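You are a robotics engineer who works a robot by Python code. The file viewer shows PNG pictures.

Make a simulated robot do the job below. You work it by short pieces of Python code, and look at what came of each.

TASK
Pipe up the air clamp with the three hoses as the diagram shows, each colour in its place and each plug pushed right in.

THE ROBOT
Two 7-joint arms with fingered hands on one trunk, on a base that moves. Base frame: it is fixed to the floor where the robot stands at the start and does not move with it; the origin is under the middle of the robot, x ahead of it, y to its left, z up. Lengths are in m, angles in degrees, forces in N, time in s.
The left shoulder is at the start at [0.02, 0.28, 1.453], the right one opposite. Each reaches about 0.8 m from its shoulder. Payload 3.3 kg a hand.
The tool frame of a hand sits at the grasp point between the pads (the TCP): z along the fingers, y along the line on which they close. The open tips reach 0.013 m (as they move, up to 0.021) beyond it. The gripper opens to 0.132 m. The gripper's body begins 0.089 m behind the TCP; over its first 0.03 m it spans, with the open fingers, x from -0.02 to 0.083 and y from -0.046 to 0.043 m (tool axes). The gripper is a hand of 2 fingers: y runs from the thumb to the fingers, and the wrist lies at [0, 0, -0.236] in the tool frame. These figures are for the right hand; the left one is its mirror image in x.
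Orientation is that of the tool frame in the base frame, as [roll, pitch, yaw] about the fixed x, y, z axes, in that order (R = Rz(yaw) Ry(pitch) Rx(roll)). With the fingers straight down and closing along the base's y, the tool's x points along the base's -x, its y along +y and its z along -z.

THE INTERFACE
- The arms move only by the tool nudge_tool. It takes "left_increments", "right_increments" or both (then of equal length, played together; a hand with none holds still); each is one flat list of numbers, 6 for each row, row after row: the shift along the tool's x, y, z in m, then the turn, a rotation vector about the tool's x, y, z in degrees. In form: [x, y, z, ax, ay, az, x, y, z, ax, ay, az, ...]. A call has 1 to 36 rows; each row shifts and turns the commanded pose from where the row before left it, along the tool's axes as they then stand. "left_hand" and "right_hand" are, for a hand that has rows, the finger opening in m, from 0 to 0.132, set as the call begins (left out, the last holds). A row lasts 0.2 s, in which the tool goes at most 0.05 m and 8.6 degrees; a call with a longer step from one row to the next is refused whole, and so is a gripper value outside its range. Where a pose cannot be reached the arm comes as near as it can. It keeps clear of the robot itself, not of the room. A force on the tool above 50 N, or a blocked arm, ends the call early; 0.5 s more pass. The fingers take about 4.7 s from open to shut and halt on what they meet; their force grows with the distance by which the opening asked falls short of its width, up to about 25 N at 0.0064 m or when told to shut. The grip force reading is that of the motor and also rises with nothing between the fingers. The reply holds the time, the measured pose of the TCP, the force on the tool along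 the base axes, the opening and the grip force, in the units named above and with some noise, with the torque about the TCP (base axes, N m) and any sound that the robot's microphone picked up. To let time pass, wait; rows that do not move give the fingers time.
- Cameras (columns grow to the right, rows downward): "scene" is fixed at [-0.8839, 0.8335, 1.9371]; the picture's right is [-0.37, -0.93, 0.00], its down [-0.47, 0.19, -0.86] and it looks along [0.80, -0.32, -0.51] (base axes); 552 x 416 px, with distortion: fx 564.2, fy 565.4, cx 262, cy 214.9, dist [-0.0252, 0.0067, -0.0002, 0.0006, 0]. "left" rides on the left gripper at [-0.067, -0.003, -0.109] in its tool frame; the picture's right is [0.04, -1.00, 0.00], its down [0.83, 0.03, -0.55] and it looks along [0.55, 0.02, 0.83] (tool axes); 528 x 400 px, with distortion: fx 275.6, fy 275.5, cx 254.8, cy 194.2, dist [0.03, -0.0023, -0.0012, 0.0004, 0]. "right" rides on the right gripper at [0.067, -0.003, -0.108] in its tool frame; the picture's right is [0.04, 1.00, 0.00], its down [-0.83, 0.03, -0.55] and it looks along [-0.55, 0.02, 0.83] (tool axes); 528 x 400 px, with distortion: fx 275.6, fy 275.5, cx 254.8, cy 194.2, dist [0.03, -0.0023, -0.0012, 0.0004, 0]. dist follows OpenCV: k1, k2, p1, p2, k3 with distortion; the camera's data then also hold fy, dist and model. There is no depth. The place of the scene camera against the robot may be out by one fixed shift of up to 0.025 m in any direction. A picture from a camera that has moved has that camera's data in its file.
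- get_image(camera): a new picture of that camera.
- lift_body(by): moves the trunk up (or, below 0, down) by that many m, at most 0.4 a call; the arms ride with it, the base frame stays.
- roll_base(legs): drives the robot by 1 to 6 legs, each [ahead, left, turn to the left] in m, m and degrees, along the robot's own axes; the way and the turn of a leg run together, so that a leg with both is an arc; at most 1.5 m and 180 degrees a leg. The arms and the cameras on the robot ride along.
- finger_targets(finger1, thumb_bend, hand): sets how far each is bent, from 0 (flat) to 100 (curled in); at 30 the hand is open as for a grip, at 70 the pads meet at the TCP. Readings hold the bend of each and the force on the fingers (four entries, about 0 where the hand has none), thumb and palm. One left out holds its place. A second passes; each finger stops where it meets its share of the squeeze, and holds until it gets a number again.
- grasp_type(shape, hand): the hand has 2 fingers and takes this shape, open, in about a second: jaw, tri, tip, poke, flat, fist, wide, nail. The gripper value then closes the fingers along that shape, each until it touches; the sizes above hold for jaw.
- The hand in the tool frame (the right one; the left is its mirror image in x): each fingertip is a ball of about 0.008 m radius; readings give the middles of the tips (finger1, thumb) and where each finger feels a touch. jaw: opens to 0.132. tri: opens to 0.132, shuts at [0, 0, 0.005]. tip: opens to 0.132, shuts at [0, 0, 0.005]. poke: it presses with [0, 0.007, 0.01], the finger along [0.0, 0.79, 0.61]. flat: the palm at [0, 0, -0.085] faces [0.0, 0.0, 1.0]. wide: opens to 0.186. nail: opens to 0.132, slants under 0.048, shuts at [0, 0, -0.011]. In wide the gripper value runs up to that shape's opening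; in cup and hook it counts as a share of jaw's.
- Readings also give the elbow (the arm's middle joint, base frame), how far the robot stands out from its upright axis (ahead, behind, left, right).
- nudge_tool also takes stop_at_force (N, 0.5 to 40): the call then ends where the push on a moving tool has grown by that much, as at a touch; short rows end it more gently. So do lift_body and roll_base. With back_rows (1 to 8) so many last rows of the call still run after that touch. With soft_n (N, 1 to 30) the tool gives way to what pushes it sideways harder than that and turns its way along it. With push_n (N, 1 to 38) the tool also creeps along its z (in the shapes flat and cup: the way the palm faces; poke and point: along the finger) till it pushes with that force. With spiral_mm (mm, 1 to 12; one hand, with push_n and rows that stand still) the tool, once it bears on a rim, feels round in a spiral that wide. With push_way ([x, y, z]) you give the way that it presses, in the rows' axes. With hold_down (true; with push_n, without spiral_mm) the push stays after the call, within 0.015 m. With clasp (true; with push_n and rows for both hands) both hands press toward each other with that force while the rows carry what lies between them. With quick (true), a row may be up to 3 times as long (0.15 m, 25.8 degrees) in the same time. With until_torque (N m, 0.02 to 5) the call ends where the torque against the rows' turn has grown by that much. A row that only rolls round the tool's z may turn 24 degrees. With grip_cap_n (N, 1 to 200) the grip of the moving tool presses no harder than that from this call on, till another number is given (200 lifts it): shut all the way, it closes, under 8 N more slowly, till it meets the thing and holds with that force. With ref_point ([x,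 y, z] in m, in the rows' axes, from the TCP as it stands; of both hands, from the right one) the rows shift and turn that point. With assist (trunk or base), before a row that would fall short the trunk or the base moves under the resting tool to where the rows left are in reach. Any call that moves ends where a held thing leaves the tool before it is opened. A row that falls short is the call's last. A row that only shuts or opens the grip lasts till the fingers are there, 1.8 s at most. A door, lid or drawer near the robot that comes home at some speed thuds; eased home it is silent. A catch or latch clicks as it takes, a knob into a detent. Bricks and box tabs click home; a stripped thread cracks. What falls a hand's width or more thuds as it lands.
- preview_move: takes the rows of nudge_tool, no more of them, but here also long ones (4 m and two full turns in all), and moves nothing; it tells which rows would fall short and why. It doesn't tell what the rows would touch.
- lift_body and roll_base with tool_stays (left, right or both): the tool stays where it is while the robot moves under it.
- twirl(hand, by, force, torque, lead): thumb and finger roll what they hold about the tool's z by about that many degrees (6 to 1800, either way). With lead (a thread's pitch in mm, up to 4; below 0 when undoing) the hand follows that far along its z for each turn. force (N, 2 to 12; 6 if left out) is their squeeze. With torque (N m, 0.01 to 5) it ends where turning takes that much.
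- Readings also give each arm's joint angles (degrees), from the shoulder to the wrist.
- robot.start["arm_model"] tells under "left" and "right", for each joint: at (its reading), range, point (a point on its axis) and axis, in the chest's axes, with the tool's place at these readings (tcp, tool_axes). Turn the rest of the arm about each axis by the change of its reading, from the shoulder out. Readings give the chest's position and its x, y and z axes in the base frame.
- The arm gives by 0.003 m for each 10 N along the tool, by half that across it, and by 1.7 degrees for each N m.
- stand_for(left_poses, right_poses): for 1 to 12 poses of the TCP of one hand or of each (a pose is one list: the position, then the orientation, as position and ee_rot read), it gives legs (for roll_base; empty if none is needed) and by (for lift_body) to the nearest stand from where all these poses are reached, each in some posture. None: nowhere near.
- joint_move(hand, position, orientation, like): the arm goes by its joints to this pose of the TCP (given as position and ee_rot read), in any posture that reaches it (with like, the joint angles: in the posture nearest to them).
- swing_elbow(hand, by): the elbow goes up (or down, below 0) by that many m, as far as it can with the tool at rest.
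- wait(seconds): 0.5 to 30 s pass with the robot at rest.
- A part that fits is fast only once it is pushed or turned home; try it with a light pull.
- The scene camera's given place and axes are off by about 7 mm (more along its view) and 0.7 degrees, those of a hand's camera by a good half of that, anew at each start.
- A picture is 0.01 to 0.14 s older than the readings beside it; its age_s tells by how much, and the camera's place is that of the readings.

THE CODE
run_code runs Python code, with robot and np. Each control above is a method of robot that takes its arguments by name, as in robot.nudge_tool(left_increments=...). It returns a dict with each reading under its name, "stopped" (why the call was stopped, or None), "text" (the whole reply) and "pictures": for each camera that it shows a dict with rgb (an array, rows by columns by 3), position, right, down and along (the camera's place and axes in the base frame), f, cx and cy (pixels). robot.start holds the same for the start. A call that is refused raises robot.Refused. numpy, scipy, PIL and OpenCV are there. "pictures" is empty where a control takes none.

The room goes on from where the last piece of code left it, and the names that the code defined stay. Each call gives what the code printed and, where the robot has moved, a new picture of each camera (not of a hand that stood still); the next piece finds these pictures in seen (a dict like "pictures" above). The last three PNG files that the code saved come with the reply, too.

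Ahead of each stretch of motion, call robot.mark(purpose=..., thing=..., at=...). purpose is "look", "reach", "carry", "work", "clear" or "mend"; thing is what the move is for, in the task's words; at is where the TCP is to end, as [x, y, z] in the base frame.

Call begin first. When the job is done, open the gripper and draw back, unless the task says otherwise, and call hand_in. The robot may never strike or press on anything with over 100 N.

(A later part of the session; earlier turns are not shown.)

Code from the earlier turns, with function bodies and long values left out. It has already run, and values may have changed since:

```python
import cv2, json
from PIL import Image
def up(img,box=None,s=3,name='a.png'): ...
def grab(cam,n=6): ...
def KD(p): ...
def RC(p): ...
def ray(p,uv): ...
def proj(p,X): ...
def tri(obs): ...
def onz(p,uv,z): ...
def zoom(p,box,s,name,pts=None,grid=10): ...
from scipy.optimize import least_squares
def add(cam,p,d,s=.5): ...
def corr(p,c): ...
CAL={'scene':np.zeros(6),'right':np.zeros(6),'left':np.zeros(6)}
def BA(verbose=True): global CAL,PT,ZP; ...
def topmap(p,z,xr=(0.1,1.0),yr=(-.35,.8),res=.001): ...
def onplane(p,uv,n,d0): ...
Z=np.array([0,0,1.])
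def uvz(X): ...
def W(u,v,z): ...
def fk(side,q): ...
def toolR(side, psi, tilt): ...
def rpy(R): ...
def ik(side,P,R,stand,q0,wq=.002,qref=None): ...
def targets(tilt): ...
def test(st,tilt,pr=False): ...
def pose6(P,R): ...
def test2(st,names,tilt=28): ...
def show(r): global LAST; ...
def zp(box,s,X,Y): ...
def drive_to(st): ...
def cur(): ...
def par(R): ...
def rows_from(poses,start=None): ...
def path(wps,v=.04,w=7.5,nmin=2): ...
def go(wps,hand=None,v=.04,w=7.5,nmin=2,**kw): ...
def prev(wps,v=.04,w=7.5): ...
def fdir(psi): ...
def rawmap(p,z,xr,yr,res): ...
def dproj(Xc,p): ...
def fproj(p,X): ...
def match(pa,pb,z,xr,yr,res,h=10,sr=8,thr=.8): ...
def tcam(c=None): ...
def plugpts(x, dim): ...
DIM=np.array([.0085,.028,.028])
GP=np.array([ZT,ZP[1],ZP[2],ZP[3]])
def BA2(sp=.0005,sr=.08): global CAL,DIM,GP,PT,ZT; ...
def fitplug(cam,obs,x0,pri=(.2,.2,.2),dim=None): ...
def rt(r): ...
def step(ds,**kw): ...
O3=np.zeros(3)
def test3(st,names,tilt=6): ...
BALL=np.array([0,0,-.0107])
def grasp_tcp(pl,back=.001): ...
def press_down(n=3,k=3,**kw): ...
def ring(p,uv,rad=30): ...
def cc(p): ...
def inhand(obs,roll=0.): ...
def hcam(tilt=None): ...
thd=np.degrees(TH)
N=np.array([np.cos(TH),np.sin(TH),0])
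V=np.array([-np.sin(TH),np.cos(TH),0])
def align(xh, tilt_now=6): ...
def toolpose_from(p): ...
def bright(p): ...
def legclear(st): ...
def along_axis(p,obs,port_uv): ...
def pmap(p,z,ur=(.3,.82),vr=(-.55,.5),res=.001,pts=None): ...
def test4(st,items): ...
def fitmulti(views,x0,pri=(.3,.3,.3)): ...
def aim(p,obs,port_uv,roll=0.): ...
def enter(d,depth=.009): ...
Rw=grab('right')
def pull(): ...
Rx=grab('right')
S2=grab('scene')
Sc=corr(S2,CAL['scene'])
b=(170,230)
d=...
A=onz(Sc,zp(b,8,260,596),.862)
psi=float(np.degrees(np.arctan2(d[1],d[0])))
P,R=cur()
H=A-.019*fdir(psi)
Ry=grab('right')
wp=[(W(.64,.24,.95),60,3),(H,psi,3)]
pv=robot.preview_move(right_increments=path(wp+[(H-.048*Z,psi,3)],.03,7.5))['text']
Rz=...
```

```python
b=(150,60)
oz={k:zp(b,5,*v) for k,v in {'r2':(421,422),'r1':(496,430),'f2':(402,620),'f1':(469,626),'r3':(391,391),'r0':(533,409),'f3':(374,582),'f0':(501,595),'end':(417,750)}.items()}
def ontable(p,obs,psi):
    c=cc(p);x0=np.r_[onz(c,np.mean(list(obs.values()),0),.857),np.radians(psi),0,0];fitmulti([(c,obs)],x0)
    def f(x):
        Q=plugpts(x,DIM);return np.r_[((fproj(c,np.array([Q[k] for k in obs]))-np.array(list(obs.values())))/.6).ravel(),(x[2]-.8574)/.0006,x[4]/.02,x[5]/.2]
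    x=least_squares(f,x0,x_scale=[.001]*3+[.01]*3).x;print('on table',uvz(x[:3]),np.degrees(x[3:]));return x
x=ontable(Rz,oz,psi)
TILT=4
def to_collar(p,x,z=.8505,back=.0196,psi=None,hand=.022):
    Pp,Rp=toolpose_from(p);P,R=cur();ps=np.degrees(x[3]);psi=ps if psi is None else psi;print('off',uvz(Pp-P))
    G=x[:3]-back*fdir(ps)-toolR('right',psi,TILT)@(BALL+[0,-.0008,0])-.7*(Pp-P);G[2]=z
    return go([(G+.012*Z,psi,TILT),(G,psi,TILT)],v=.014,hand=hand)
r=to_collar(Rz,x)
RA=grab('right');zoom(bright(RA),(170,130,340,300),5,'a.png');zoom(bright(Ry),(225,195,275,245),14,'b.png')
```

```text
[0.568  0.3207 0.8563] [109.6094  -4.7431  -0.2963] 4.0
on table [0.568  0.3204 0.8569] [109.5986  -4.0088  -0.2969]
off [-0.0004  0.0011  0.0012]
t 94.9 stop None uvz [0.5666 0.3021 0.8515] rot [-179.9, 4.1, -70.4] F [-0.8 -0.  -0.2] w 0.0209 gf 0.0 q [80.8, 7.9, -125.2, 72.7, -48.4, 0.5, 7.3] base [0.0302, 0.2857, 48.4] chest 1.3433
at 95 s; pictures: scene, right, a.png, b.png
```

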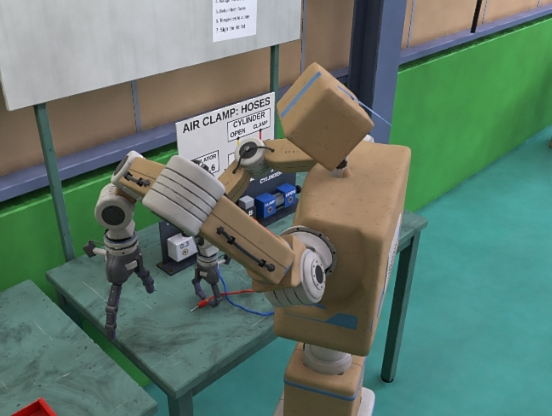

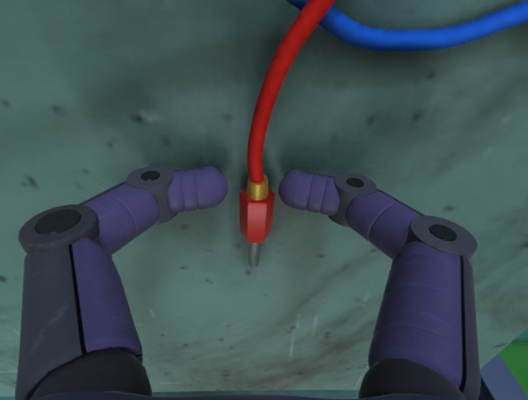

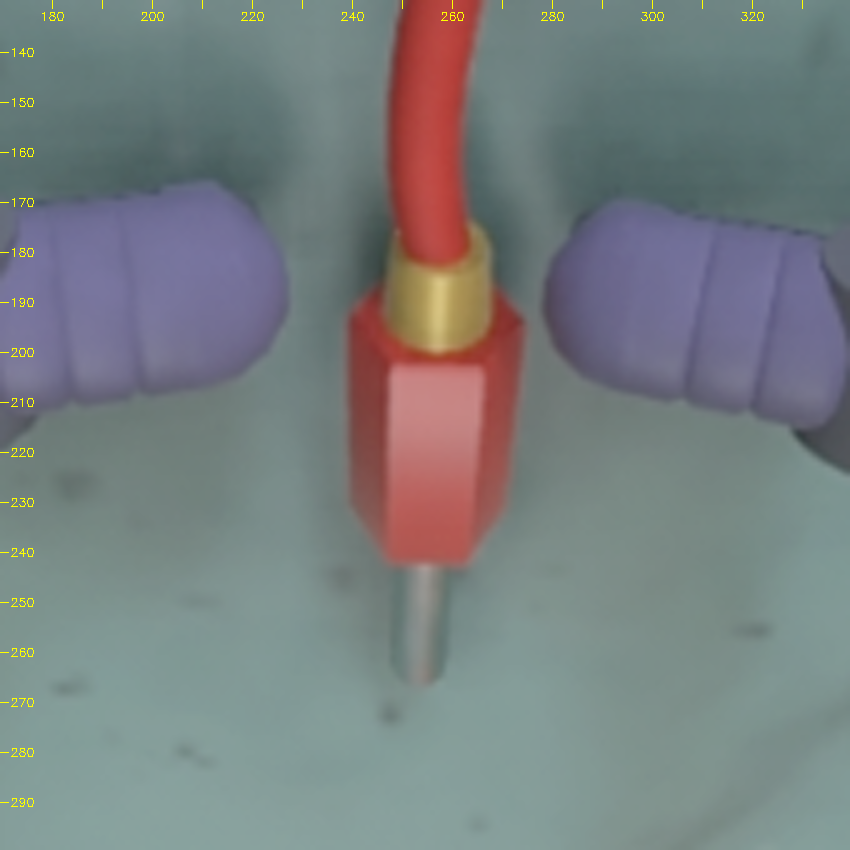

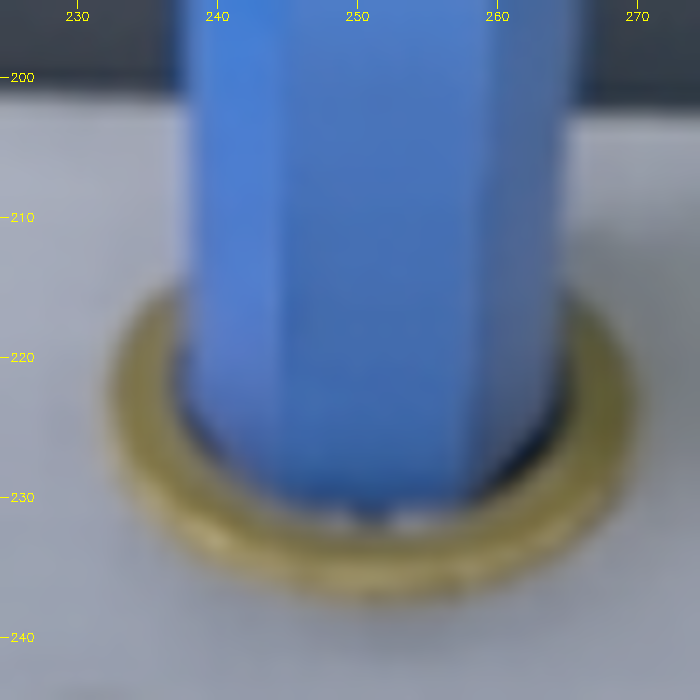

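```python
def pick(dy,dx=0.,cap=8):
    P,R=cur();ps,_=par(R);dz=P[2]-.8465
    r=step([dy*R[:,1]+dx*fdir(ps)-.3*dz*Z,-.3*dz*Z,-.2*dz*Z,-.2*dz*Z],stop_at_force=2.5)
    return press_down(2.5,5,right_hand=0.,grip_cap_n=cap)
r=pick(.0018,-.0007)
RB=grab('right');zoom(bright(RB),(190,150,315,290),6,'a.png')
robot.mark(purpose='carry',thing='second red hose plug',at=[float(a) for a in PT['CL']-.075*N-.009*Z])
r=step([.004*Z,.008*Z,.008*Z,.012*Z,.010*Z])
RC_=grab('right');zoom(bright(RC_),(190,150,315,290),6,'b.png')
```

```text
t 96.2 stop None uvz [0.5668 0.3004 0.847 ] rot [-179.8, 4.2, -70.4] F [ 0.3 -0.   1. ] w 0.0211 gf 0.1 q [80.1, 7.6, -125.3, 72.3, -48.1, 0.0, 7.3] base [0.0302, 0.2857, 48.4] chest 1.3433
right_wrist_torque: [-0.03, -0.03, -0.01]; right_finger forces: [0.0, 0.0, 0.1, 0.0, 1.0, 0.1]; right_fingertips: [[0.0002, 0.0183, -0.0104], [-0.0006, -0.0195, -0.0124]]; right_touch: [-, [0.0049, -0.0144, -0.0028]]
t 98.7 stop None uvz [0.5643 0.3025 0.8449] rot [-179.8, 4.2, -70.4] F [0.  0.1 2.7] w 0.0055 gf 8.2 q [80.0, 7.6, -125.3, 72.1, -48.0, 0.0, 7.1] base [0.0302, 0.2857, 48.4] chest 1.3433
right_mean force: [-0.02, 0.03, 2.37]; right_wrist_torque: [0.03, 0.06, 0.01]; right_finger forces: [6.9, 0.1, 0.0, 0.0, 4.9, 0.0]; right_fingertips: [[0.0002, 0.0082, -0.012], [-0.0002, -0.0091, -0.0126]]; right_touch: [[0.0006, 0.0062, -0.0106], [-0.0016, -0.0044, -0.0131]]
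t 100.1 stop None uvz [0.5642 0.3035 0.8888] rot [-179.8, 4.2, -70.4] F [-1.  -0.  -0.6] w 0.0039 gf 4.1 q [85.5, 10.1, -122.2, 80.0, -52.6, -0.2, 10.7] base [0.0302, 0.2857, 48.4] chest 1.3433
right_wrist_torque: [0.0, -0.01, -0.02]; right_finger forces: [2.9, 0.0, 0.0, 0.1, 2.7, 0.1]; right_fingertips: [[0.0003, 0.0101, -0.0112], [0.0, -0.0109, -0.0116]]; right_touch: [[-0.0005, 0.0042, -0.0134], [-0.0012, -0.0057, -0.0133]]
at 100 s; pictures: scene, right, a.png, b.png
```

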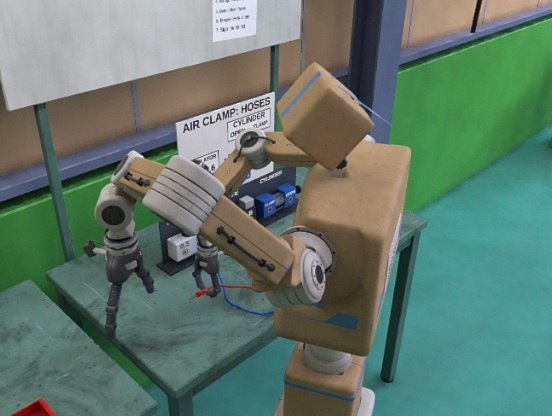

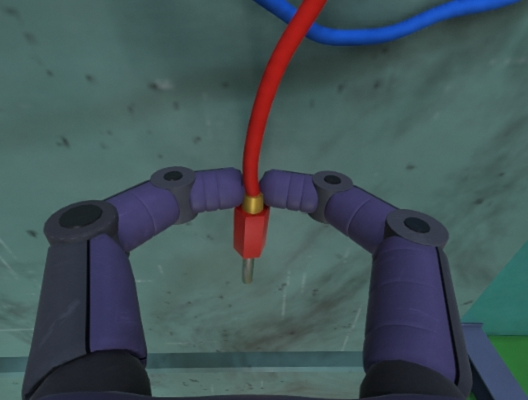

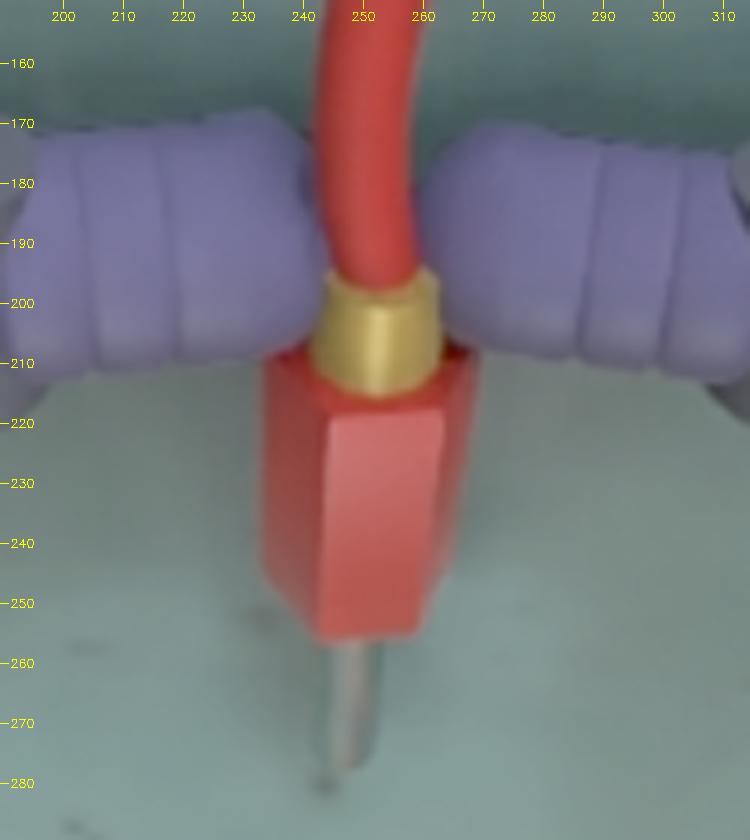

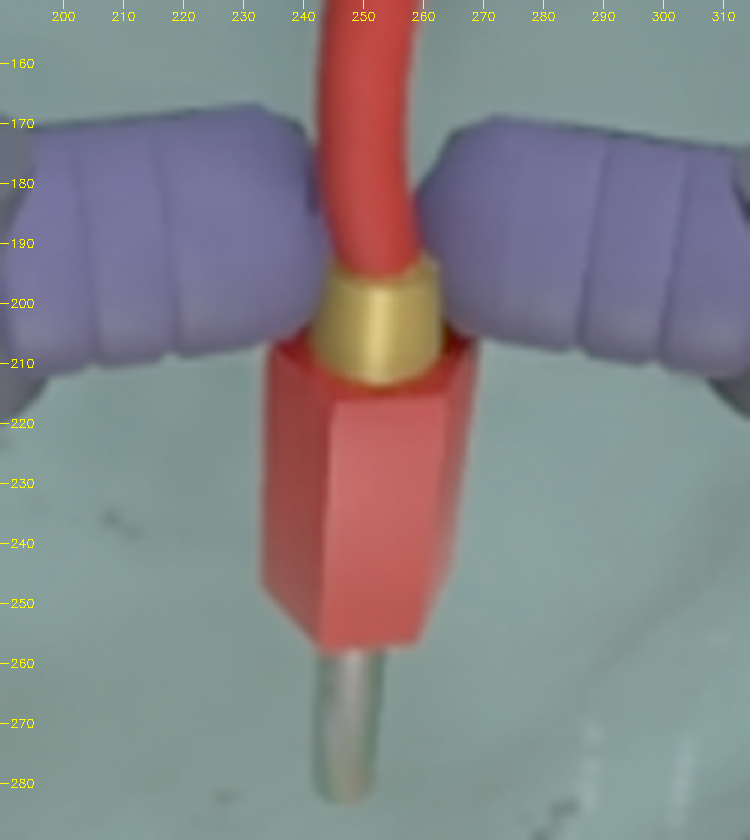

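```python
r=step([.004*Z,.004*Z,O3],right_hand=0.,grip_cap_n=15)
RD=grab('right');zoom(bright(RD),(190,150,315,290),6,'a.png')
```

```text
t 101.1 stop None uvz [0.5647 0.304  0.8957] rot [-179.8, 4.2, -70.4] F [-0.5 -0.5  0.2] w 0.004 gf 6.9 q [86.6, 10.6, -121.6, 81.1, -53.5, 0.2, 11.0] base [0.0302, 0.2857, 48.4] chest 1.3433
right_wrist_torque: [0.0, -0.02, 0.01]; right_finger forces: [4.4, 0.1, 0.0, 0.0, 4.1, 0.0]; right_fingertips: [[0.0001, 0.0092, -0.0107], [0.0002, -0.0105, -0.0118]]; right_touch: [[-0.0007, 0.0037, -0.0126], [-0.0018, -0.0036, -0.0125]]
at 101 s; pictures: scene, right, a.png
```

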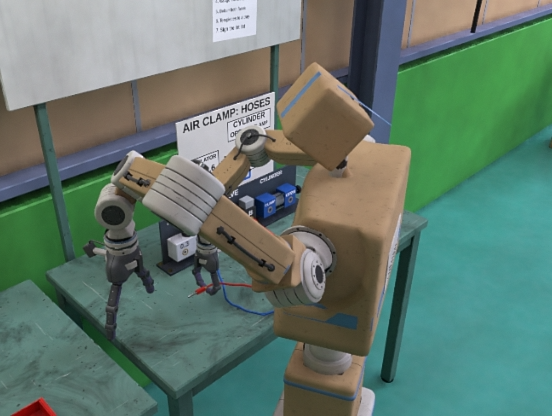

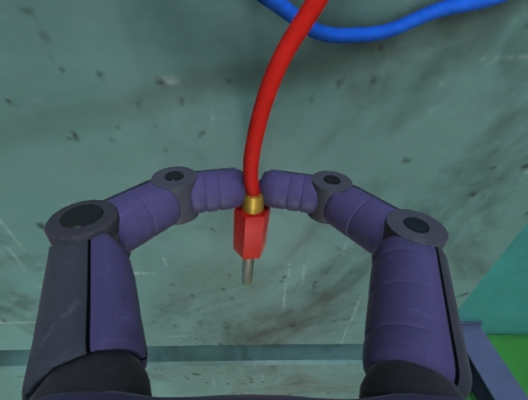

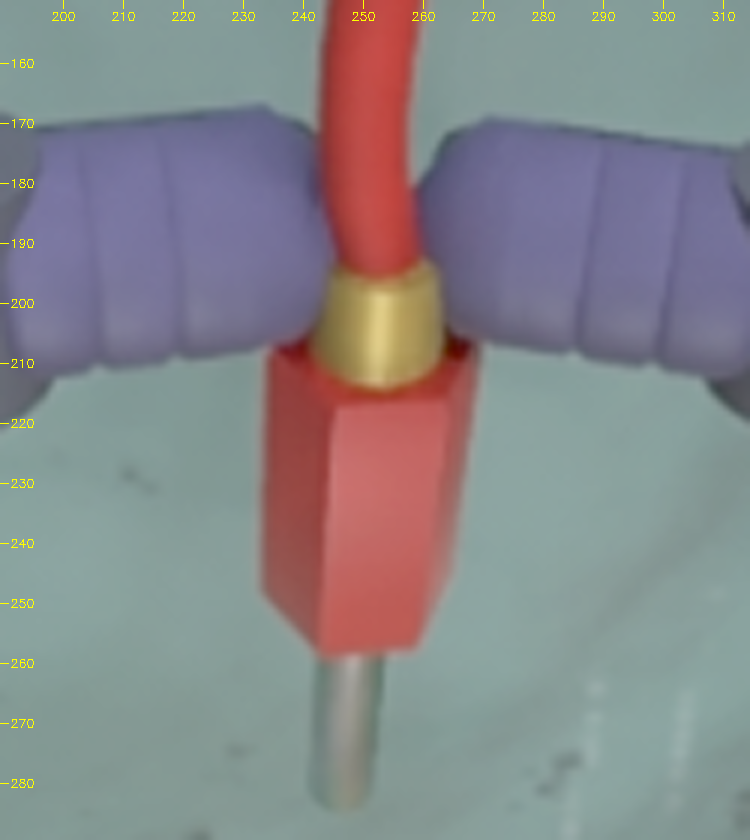

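```python
b=(190,150)
oD={k:zp(b,6,*v) for k,v in {'r2':(336,403),'r1':(448,397),'f2':(319,657),'f1':(419,648),'r3':(267,346),'r0':(483,342),'f3':(261,590),'end':(340,790)}.items()}
xh,sd,c_=inhand(oD,-.15);print(xh[:3],np.degrees(xh[3:]),c_)
tipT,ps,tl=align(xh,TILT);print(tipT,ps,tl);tl=max(tl,1.)
tgt=PT['CL']-.018*N-toolR('right',ps,tl)@tipT;print(uvz(tgt))
wp=[(W(.61,.20,.96),70,4),(W(.65,.05,1.0),35,3),(W(.658,-.10,.985),ps,tl),(tgt,ps,tl)]
pv=robot.preview_move(right_increments=path(wp+[(tgt+.058*N,ps,tl)],.035,7))['text'];print(pv)
if 'every row' in pv:
    r=go(wp,v=.03,w=7,hand=0.,grip_cap_n=15);rt(r)
    RE=grab('right');Pp,Rp=toolpose_from(RE);print(uvz(Pp+Rp@tipT),uvz(PT['CL']))
    zoom(bright(RE),(200,180,305,325),7,'a.png',fproj(cc(RE),[PT['CL'],Pp+Rp@tipT]))
```

```text
[ 0.0211 -0.0012  0.0116] [-1.9678 -0.8538 -8.1712] 6.094772042609329
[-0.0648 -0.0026 -0.0064] 24.730911903463287 4.853841743575133
[ 0.6741 -0.1593  0.9008]
every row is in reach
right fingertips at the last pose, as now bent (base frame): [[0.733, 0.143, 0.911], [0.741, 0.125, 0.912]]
t 106.6 stop None uvz [ 0.6731 -0.1626  0.8983] rot [179.9, 4.4, -155.3] F [ 0.7  0.6 -0.3] w 0.0034 gf 14.6 q [84.7, 76.0, -121.4, 76.8, -49.6, 4.4, 27.7] base [0.0302, 0.2857, 48.4] chest 1.3432
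right_wrist_torque: [-0.04, -0.03, -0.02]; right_finger forces: [7.4, 0.1, 0.0, 0.0, 6.5, 0.0]; right_fingertips: [[0.0007, 0.0089, -0.0119], [0.0002, -0.0105, -0.0118]]; right_touch: [[-0.0007, 0.0043, -0.015], [-0.0004, -0.0041, -0.0139]]
[ 0.7377 -0.1612  0.9109] [ 0.7562 -0.1598  0.9127]
at 107 s; pictures: scene, right, a.png
```

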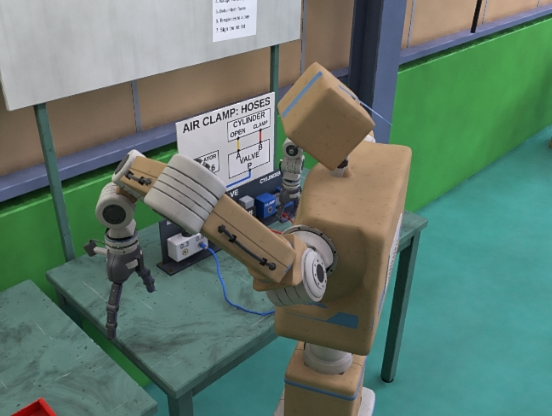

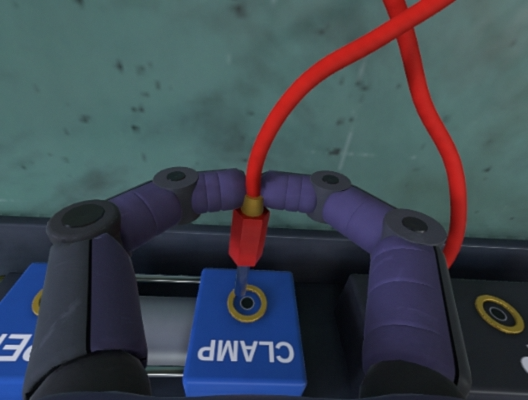

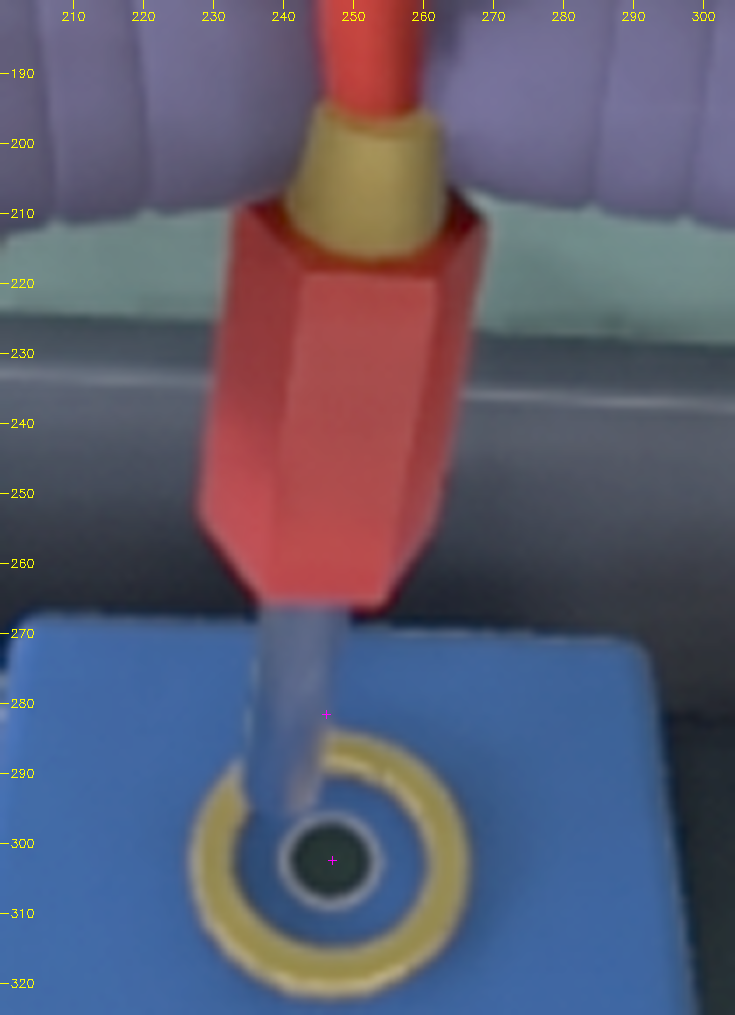

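```python
b=(200,180)
oE={k:zp(b,7,*v) for k,v in {'r2':(305,271),'r1':(437,279),'f2':(267,602),'f1':(383,608),'r3':(234,204),'r0':(489,226),'f3':(196,516),'f0':(437,528),'end':(281,790)}.items()}
pu=zp(b,7,330,861);d=aim(RE,oE,pu)
xh,sd,c_=inhand(oE);print(np.degrees(sd[3:]));tipT,ps,tl=align(xh,TILT);print(tipT,ps,tl);tl=max(tl,0.)
Pp,Rp=toolpose_from(RE);P,R=cur();C=onplane(cc(RE),pu,N,GP[3])
tgt=C-.005*N-toolR('right',ps,tl)@tipT-(Pp-P)
r=go([(tgt,ps,tl)],v=.008,w=3)
RF=grab('right');Pp,Rp=toolpose_from(RF);print(uvz(Pp+Rp@tipT))
zoom(bright(RF),(200,180,305,325),7,'a.png',fproj(cc(RF),[PT['CL'],Pp+Rp@tipT]))
```

```text
in hand [ 0.0199 -0.0023  0.0163] [-5.0114  3.8757 -2.7936] 13.5 axis [ 0.9953 -0.0539  0.0806] port [ 0.7562 -0.1599  0.9127] d [ 0.02    0.0047 -0.0064]
[0.2417 0.5201 0.8049]
[-0.064  -0.006  -0.0148] 27.774466414074862 0.124271422645438
t 107.9 stop None uvz [ 0.6885 -0.1602  0.8973] rot [-179.7, 0.4, -152.1] F [0.1 0.7 0. ] w 0.0033 gf 14.8 q [84.0, 68.1, -122.7, 64.6, -53.2, 12.8, 22.4] base [0.0302, 0.2857, 48.4] chest 1.3432
[ 0.7538 -0.159   0.9145]
at 108 s; pictures: scene, right, a.png
```

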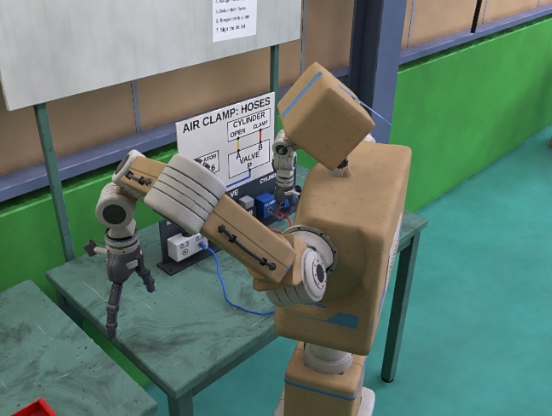

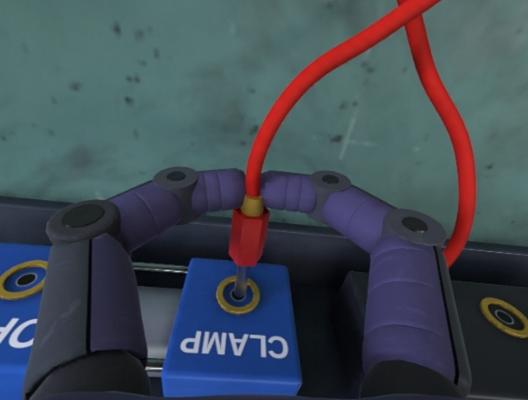

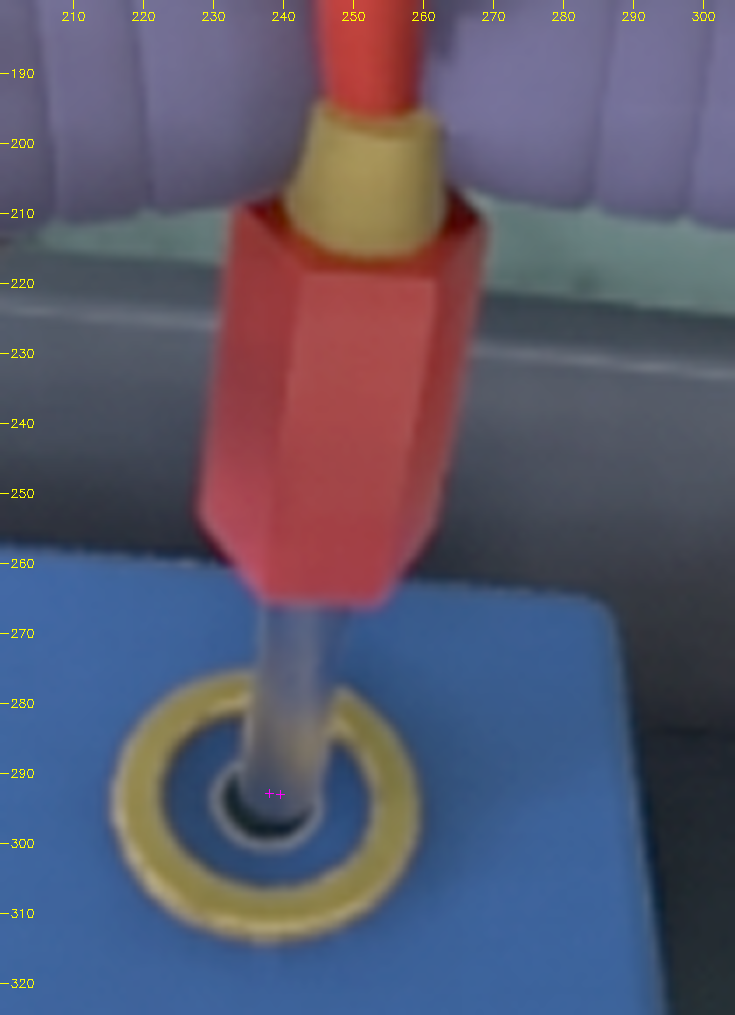

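```python
d=aim(RF,oE,zp(b,7,265,803))
robot.mark(purpose='work',thing='second red hose plug',at=[float(a) for a in tgt+.0345*N])
lat=d[1]*V+d[2]*Z
r=step([lat,.0015*N,.002*N,.003*N,.003*N,.003*N],stop_at_force=6)
RG=grab('right');zoom(bright(RG),(200,170,305,315),6,'a.png')
```

```text
in hand [ 0.0199 -0.0023  0.0163] [-5.0114  3.8757 -2.7936] 13.5 axis [1.     0.0016 0.007 ] port [ 0.7562 -0.1601  0.9136] d [ 0.0024 -0.001  -0.0009]
t 109.6 stop None uvz [ 0.6996 -0.1612  0.8978] rot [-179.8, 0.2, -152.0] F [ 0.8  0.8 -0.6] w 0.0035 gf 6.9 q [83.1, 65.3, -123.0, 59.2, -53.1, 15.8, 21.0] base [0.0302, 0.2857, 48.4] chest 1.3432
right_wrist_torque: [0.02, -0.03, 0.03]; right_finger forces: [5.0, 0.0, 0.0, 0.1, 4.6, 0.0]; right_fingertips: [[0.0, 0.0092, -0.0107], [0.0002, -0.0105, -0.0118]]; right_touch: [[-0.0007, 0.0042, -0.0145], [-0.0006, -0.0039, -0.0134]]
at 110 s; pictures: scene, right, a.png
```

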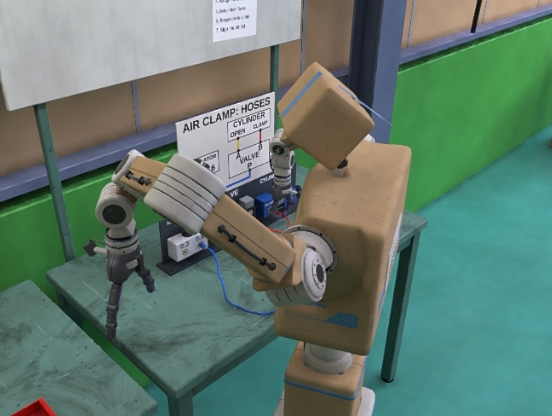

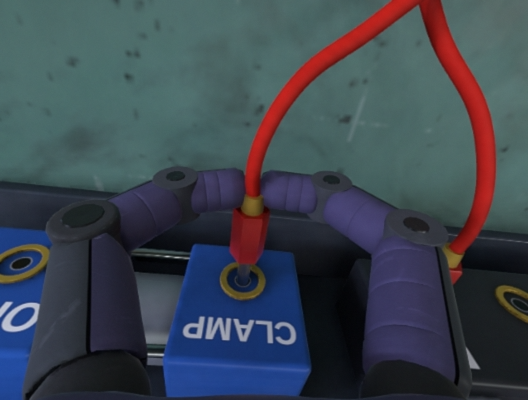

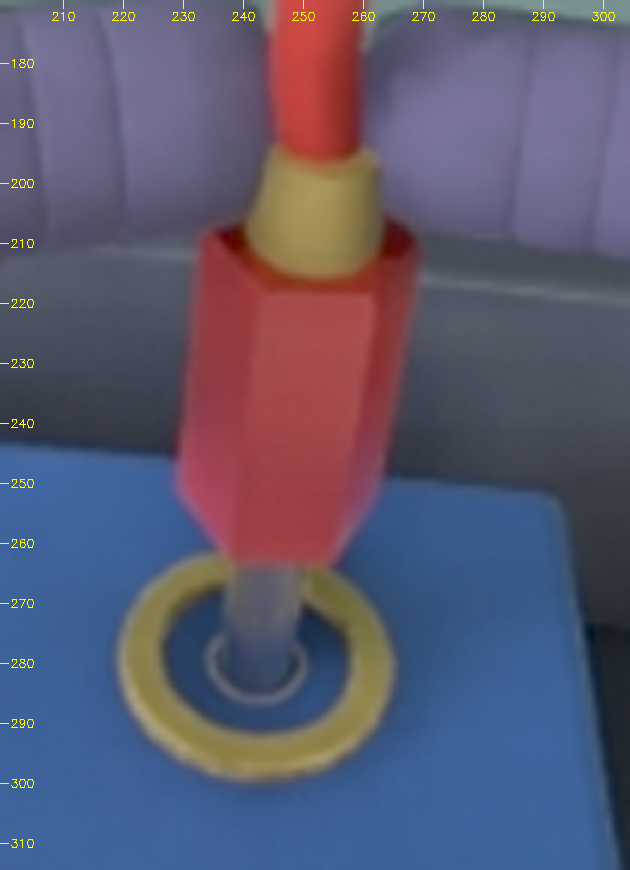

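```python
r=step([.002*N+.0008*V,.003*N+.0007*V]+[.003*N]*9,right_hand=0.,grip_cap_n=25,stop_at_force=32)
RH=grab('right');zoom(bright(RH),(200,150,305,295),6,'a.png')
```

```text
t 112.2 stop None uvz [ 0.7232 -0.1608  0.8974] rot [-179.8, 0.0, -152.5] F [-21.4   0.7  -5.2] w 0.0027 gf 24.7 q [79.5, 56.7, -125.1, 43.3, -52.5, 25.5, 18.5] base [0.0302, 0.2857, 48.4] chest 1.3417
right_wrist_torque: [0.11, -0.31, -0.06]; right_finger forces: [12.5, 0.0, 0.0, 0.0, 15.4, 0.0]; right_fingertips: [[0.0005, 0.0086, -0.0119], [0.0006, -0.0087, -0.0133]]; right_touch: [[-0.0002, 0.0046, -0.0134], [-0.0031, -0.0051, -0.0147]]; heard: snap
at 112 s; pictures: scene, right, a.png
```

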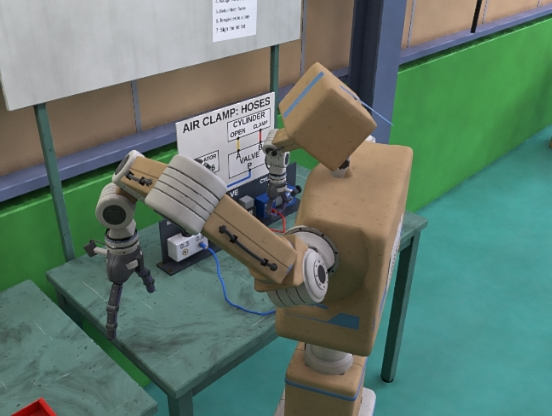

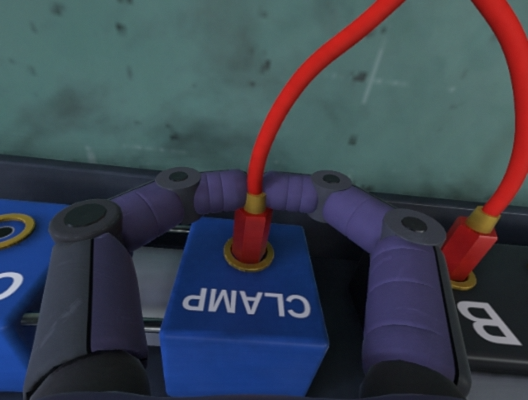

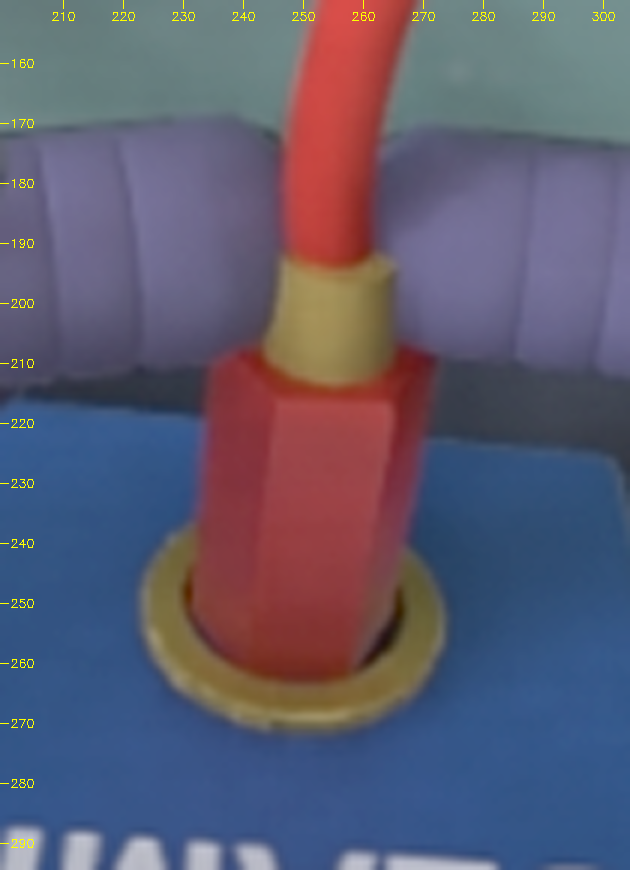

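```python
Fp=pull();RI=grab('right');zoom(bright(RI),(200,150,305,295),4,'b.png')
def release(thing):
    P,R=cur();robot.mark(purpose='clear',thing=thing,at=[float(a) for a in P+.03*Z])
    return step([.001*N,O3,O3,.004*Z,.012*Z-.002*N,.016*Z-.004*N],right_hand=.026)
if Fp>2:
    release('second red hose plug');RJ=grab('right');Image.fromarray(cv2.resize(bright(RJ),None,fx=2,fy=2,interpolation=cv2.INTER_CUBIC)).save('a.png')
    robot.mark(purpose='reach',thing='second blue hose plug',at=[float(a) for a in W(.42,.0,.847)])
    wp=[(W(.66,-.125,1.0),10,3),(W(.50,.01,1.0),-45,3)]
    pv=robot.preview_move(right_increments=path(wp,.03,7.5))['text'];print(pv)
    if 'every row' in pv: r=go(wp,v=.03);RK=grab('right');Image.fromarray(pmap(cc(RK),.857,vr=(-.5,.2),res=.0007)).save('c.png')
```

```text
t 113.3 stop None uvz [ 0.7221 -0.1598  0.8972] rot [-179.9, 0.5, -152.1] F [ 5.5 -0.5 -6.8] w 0.0023 gf 24.6 q [81.2, 60.3, -123.4, 49.7, -52.9, 21.2, 18.9] base [0.0303, 0.2858, 48.4] chest 1.3431
right_mean force: [4.54, 1.19, -6.91]; right_wrist_torque: [-0.02, 0.07, 0.01]; right_finger forces: [10.2, 0.1, 0.0, 0.0, 9.3, 0.0]; right_fingertips: [[0.0005, 0.0086, -0.0119], [0.0002, -0.0099, -0.0128]]; right_touch: [[0.0002, 0.0034, -0.0138], [-0.0015, -0.0036, -0.0136]]
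pull [ 4.6468 -0.6593 -6.91  ]
t 115.1 stop None uvz [ 0.7176 -0.1587  0.9322] rot [-179.9, 0.4, -152.2] F [0.8 0.9 0.5] w 0.027 gf 0.1 q [88.5, 64.5, -122.7, 56.1, -59.5, 17.4, 17.6] base [0.0302, 0.2857, 48.4] chest 1.3426
right_wrist_torque: [0.0, 0.0, -0.01]; right_finger forces: [0.0, 0.0, 0.1, 0.1, 0.1, 0.0]; right_fingertips: [[-0.0005, 0.0204, -0.0116], [0.0009, -0.0221, -0.01]]
every row is in reach
right fingertips at the last pose, as now bent (base frame): [[0.469, 0.216, 1.009], [0.439, 0.185, 1.009]]
t 118.8 stop None uvz [0.4963 0.0091 0.998 ] rot [-180.0, 2.9, 135.0] F [ 0.  -0.8  0.3] w 0.0269 gf 0.0 q [104.8, 67.7, -122.2, 142.6, -76.9, -12.1, 166.0] base [0.0302, 0.2857, 48.4] chest 1.3433
at 119 s; pictures: scene, right, b.png, a.png, c.png
```

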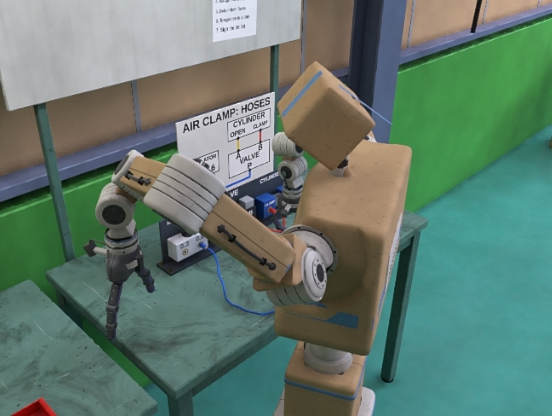

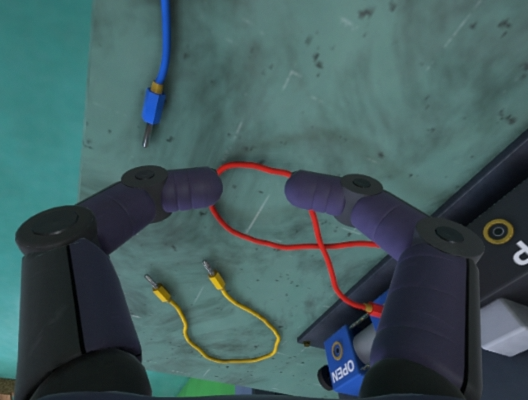

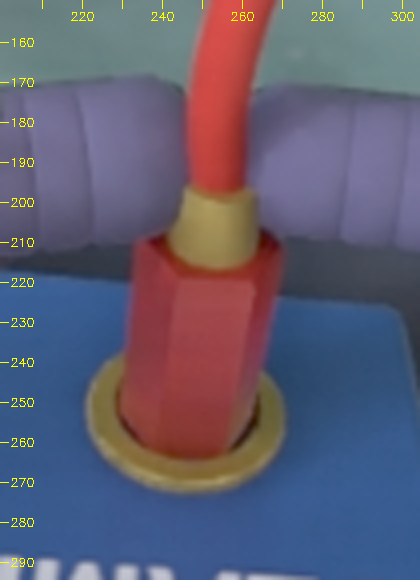

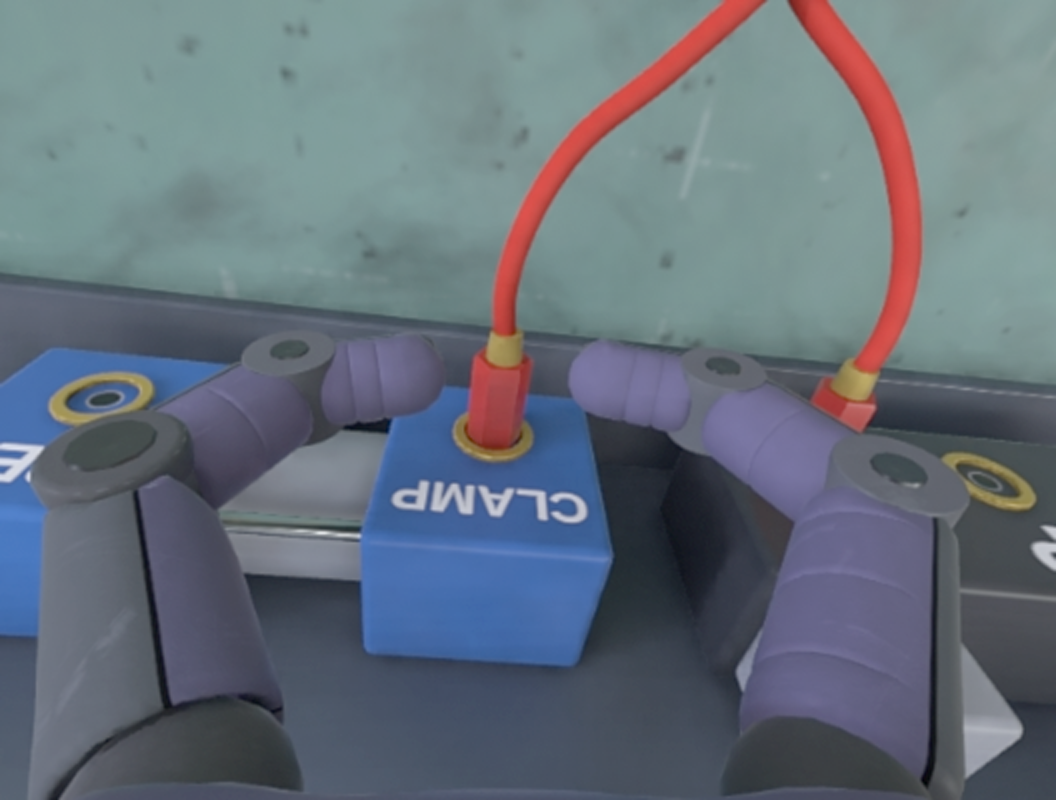

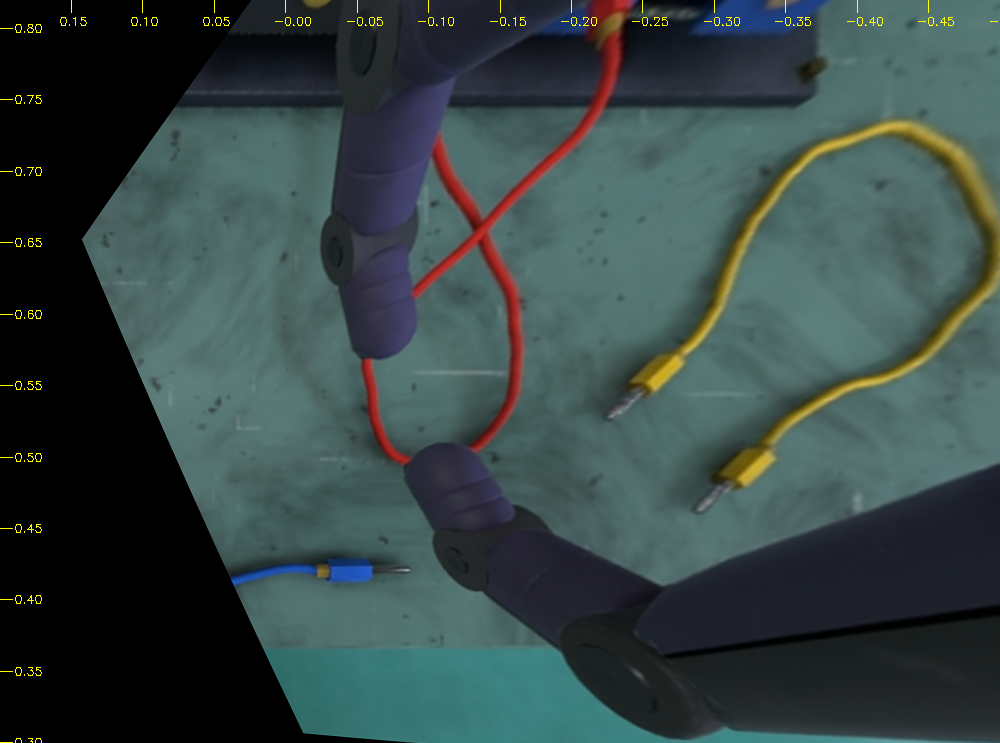

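```python
psi=thd-89.5;Cb=W(.4205,-.0245,.857);TILT=4
wp=[(W(.465,-.005,.925),-52,4),(Cb+.028*Z,psi,TILT)]
pv=robot.preview_move(right_increments=path(wp+[(Cb-.011*Z,psi,TILT)],.025,6))['text'];print(pv)
if 'every row' in pv:
    r=go(wp,v=.025,w=6);RL=grab('right');zoom(bright(RL),(170,90,340,250),6,'a.png')
else:
    for zc in [1.343,1.39]: test4((.138,.252,25.6,zc),[('B2',Cb,psi,4),('P',PT['P']-.025*N,thd,2)])
```

```text
right hand would fall short: row 6 (row 6: joint 7 at its end (1 is at the shoulder); short by 0.009 m and 2.0 degrees; another posture of the arm reaches the last pose; with assist the robot looks for a place from which the rows are in reach)
right fingertips at the last pose, as now bent (base frame): [[0.417, 0.149, 0.858], [0.377, 0.132, 0.858]]
(0.138, 0.252, 25.6, 1.343) leg 0.052 B2 [36, 67, -88, 126, -63, -44, 165] P [77, 48, -105, 58, -63, 4, 38]
(0.138, 0.252, 25.6, 1.39) leg 0.052 B2 [21, 64, -77, 115, -54, -46, 150] P [68, 43, -98, 46, -60, 3, 31]
at 119 s; pictures: scene
```

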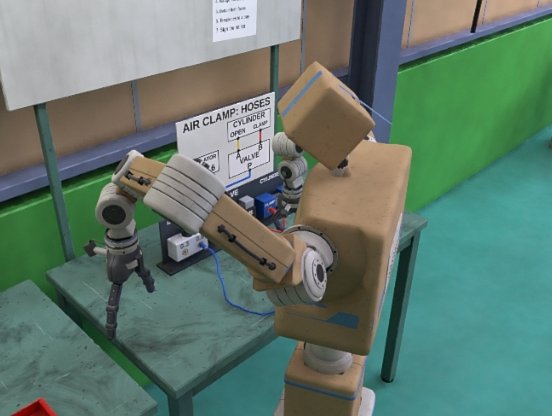

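```python
for wp in [[(W(.475,-.01,.92),-46,4),(Cb+.022*Z,psi,TILT)],[(W(.48,-.01,.915),-46,3),(W(.45,-.02,.885),-55,3),(Cb+.015*Z,psi,3)]]:
    pv=robot.preview_move(right_increments=path(wp+[(Cb-.011*Z,psi,wp[-1][2])],.025,6))['text'];print(pv)
    if 'every row' in pv:
        TILT=wp[-1][2];r=go(wp,v=.025,w=6);RL=grab('right');zoom(bright(RL),(170,110,340,270),6,'a.png');break
```

```text
every row is in reach
right fingertips at the last pose, as now bent (base frame): [[0.417, 0.149, 0.857], [0.377, 0.132, 0.857]]
t 121.1 stop None uvz [ 0.4243 -0.0252  0.8811] rot [-179.8, 4.1, 114.5] F [0.3 0.4 0.6] w 0.0269 gf 0.0 q [61.8, 69.3, -112.7, 134.6, -62.2, -40.8, 172.6] base [0.0302, 0.2857, 48.4] chest 1.3419
at 121 s; pictures: scene, right, a.png
```

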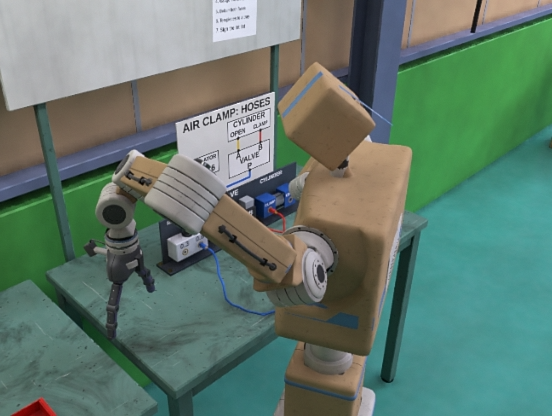

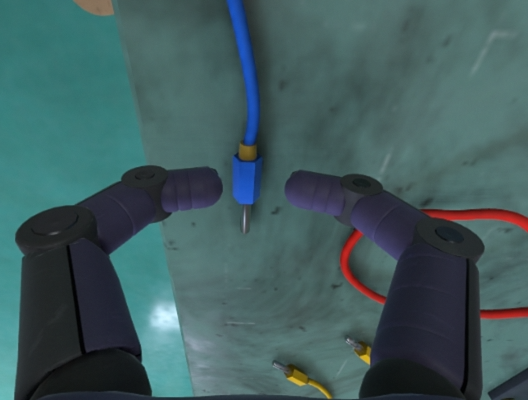

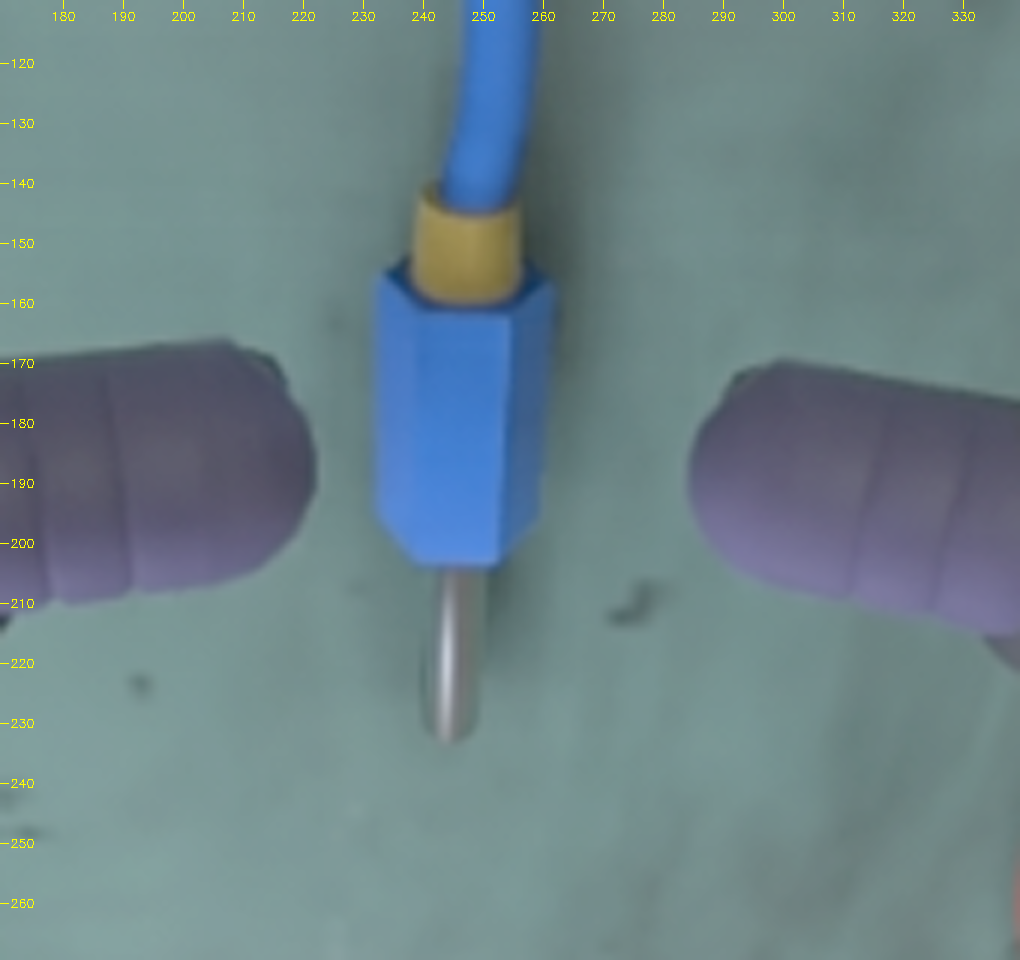

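```python
b=(170,110)
oL={k:zp(b,6,*v) for k,v in {'r2':(418,309),'r1':(512,314),'f2':(416,562),'f1':(500,565),'r3':(380,272),'r0':(556,283),'f3':(376,511),'f0':(541,521),'end':(449,728)}.items()}
x=ontable(RL,oL,psi)
r=to_collar(RL,x,z=.8505,back=.0187,psi=max(np.degrees(x[3]),-64.5))
RM=grab('right');zoom(bright(RM),(190,150,315,290),6,'a.png');Pp,Rp=toolpose_from(RM);print(uvz(Pp+Rp@BALL))
```

```text
[ 0.4222 -0.0417  0.8585] [-66.4236   0.5348   0.7185] 3.2
on table [ 0.4222 -0.0423  0.8576] [-66.4235   0.7804   0.7071]
off [ 0.0013 -0.0004  0.0012]
t 122.5 stop None uvz [ 0.4208 -0.0255  0.8482] rot [-180.0, 3.9, 115.6] F [ 0.1 -0.9 -0.8] w 0.0204 gf 0.1 q [55.6, 67.5, -113.3, 128.0, -52.4, -43.3, 163.1] base [0.0302, 0.2857, 48.4] chest 1.3419
[ 0.4222 -0.0225  0.8599]
at 122 s; pictures: scene, right, a.png
```

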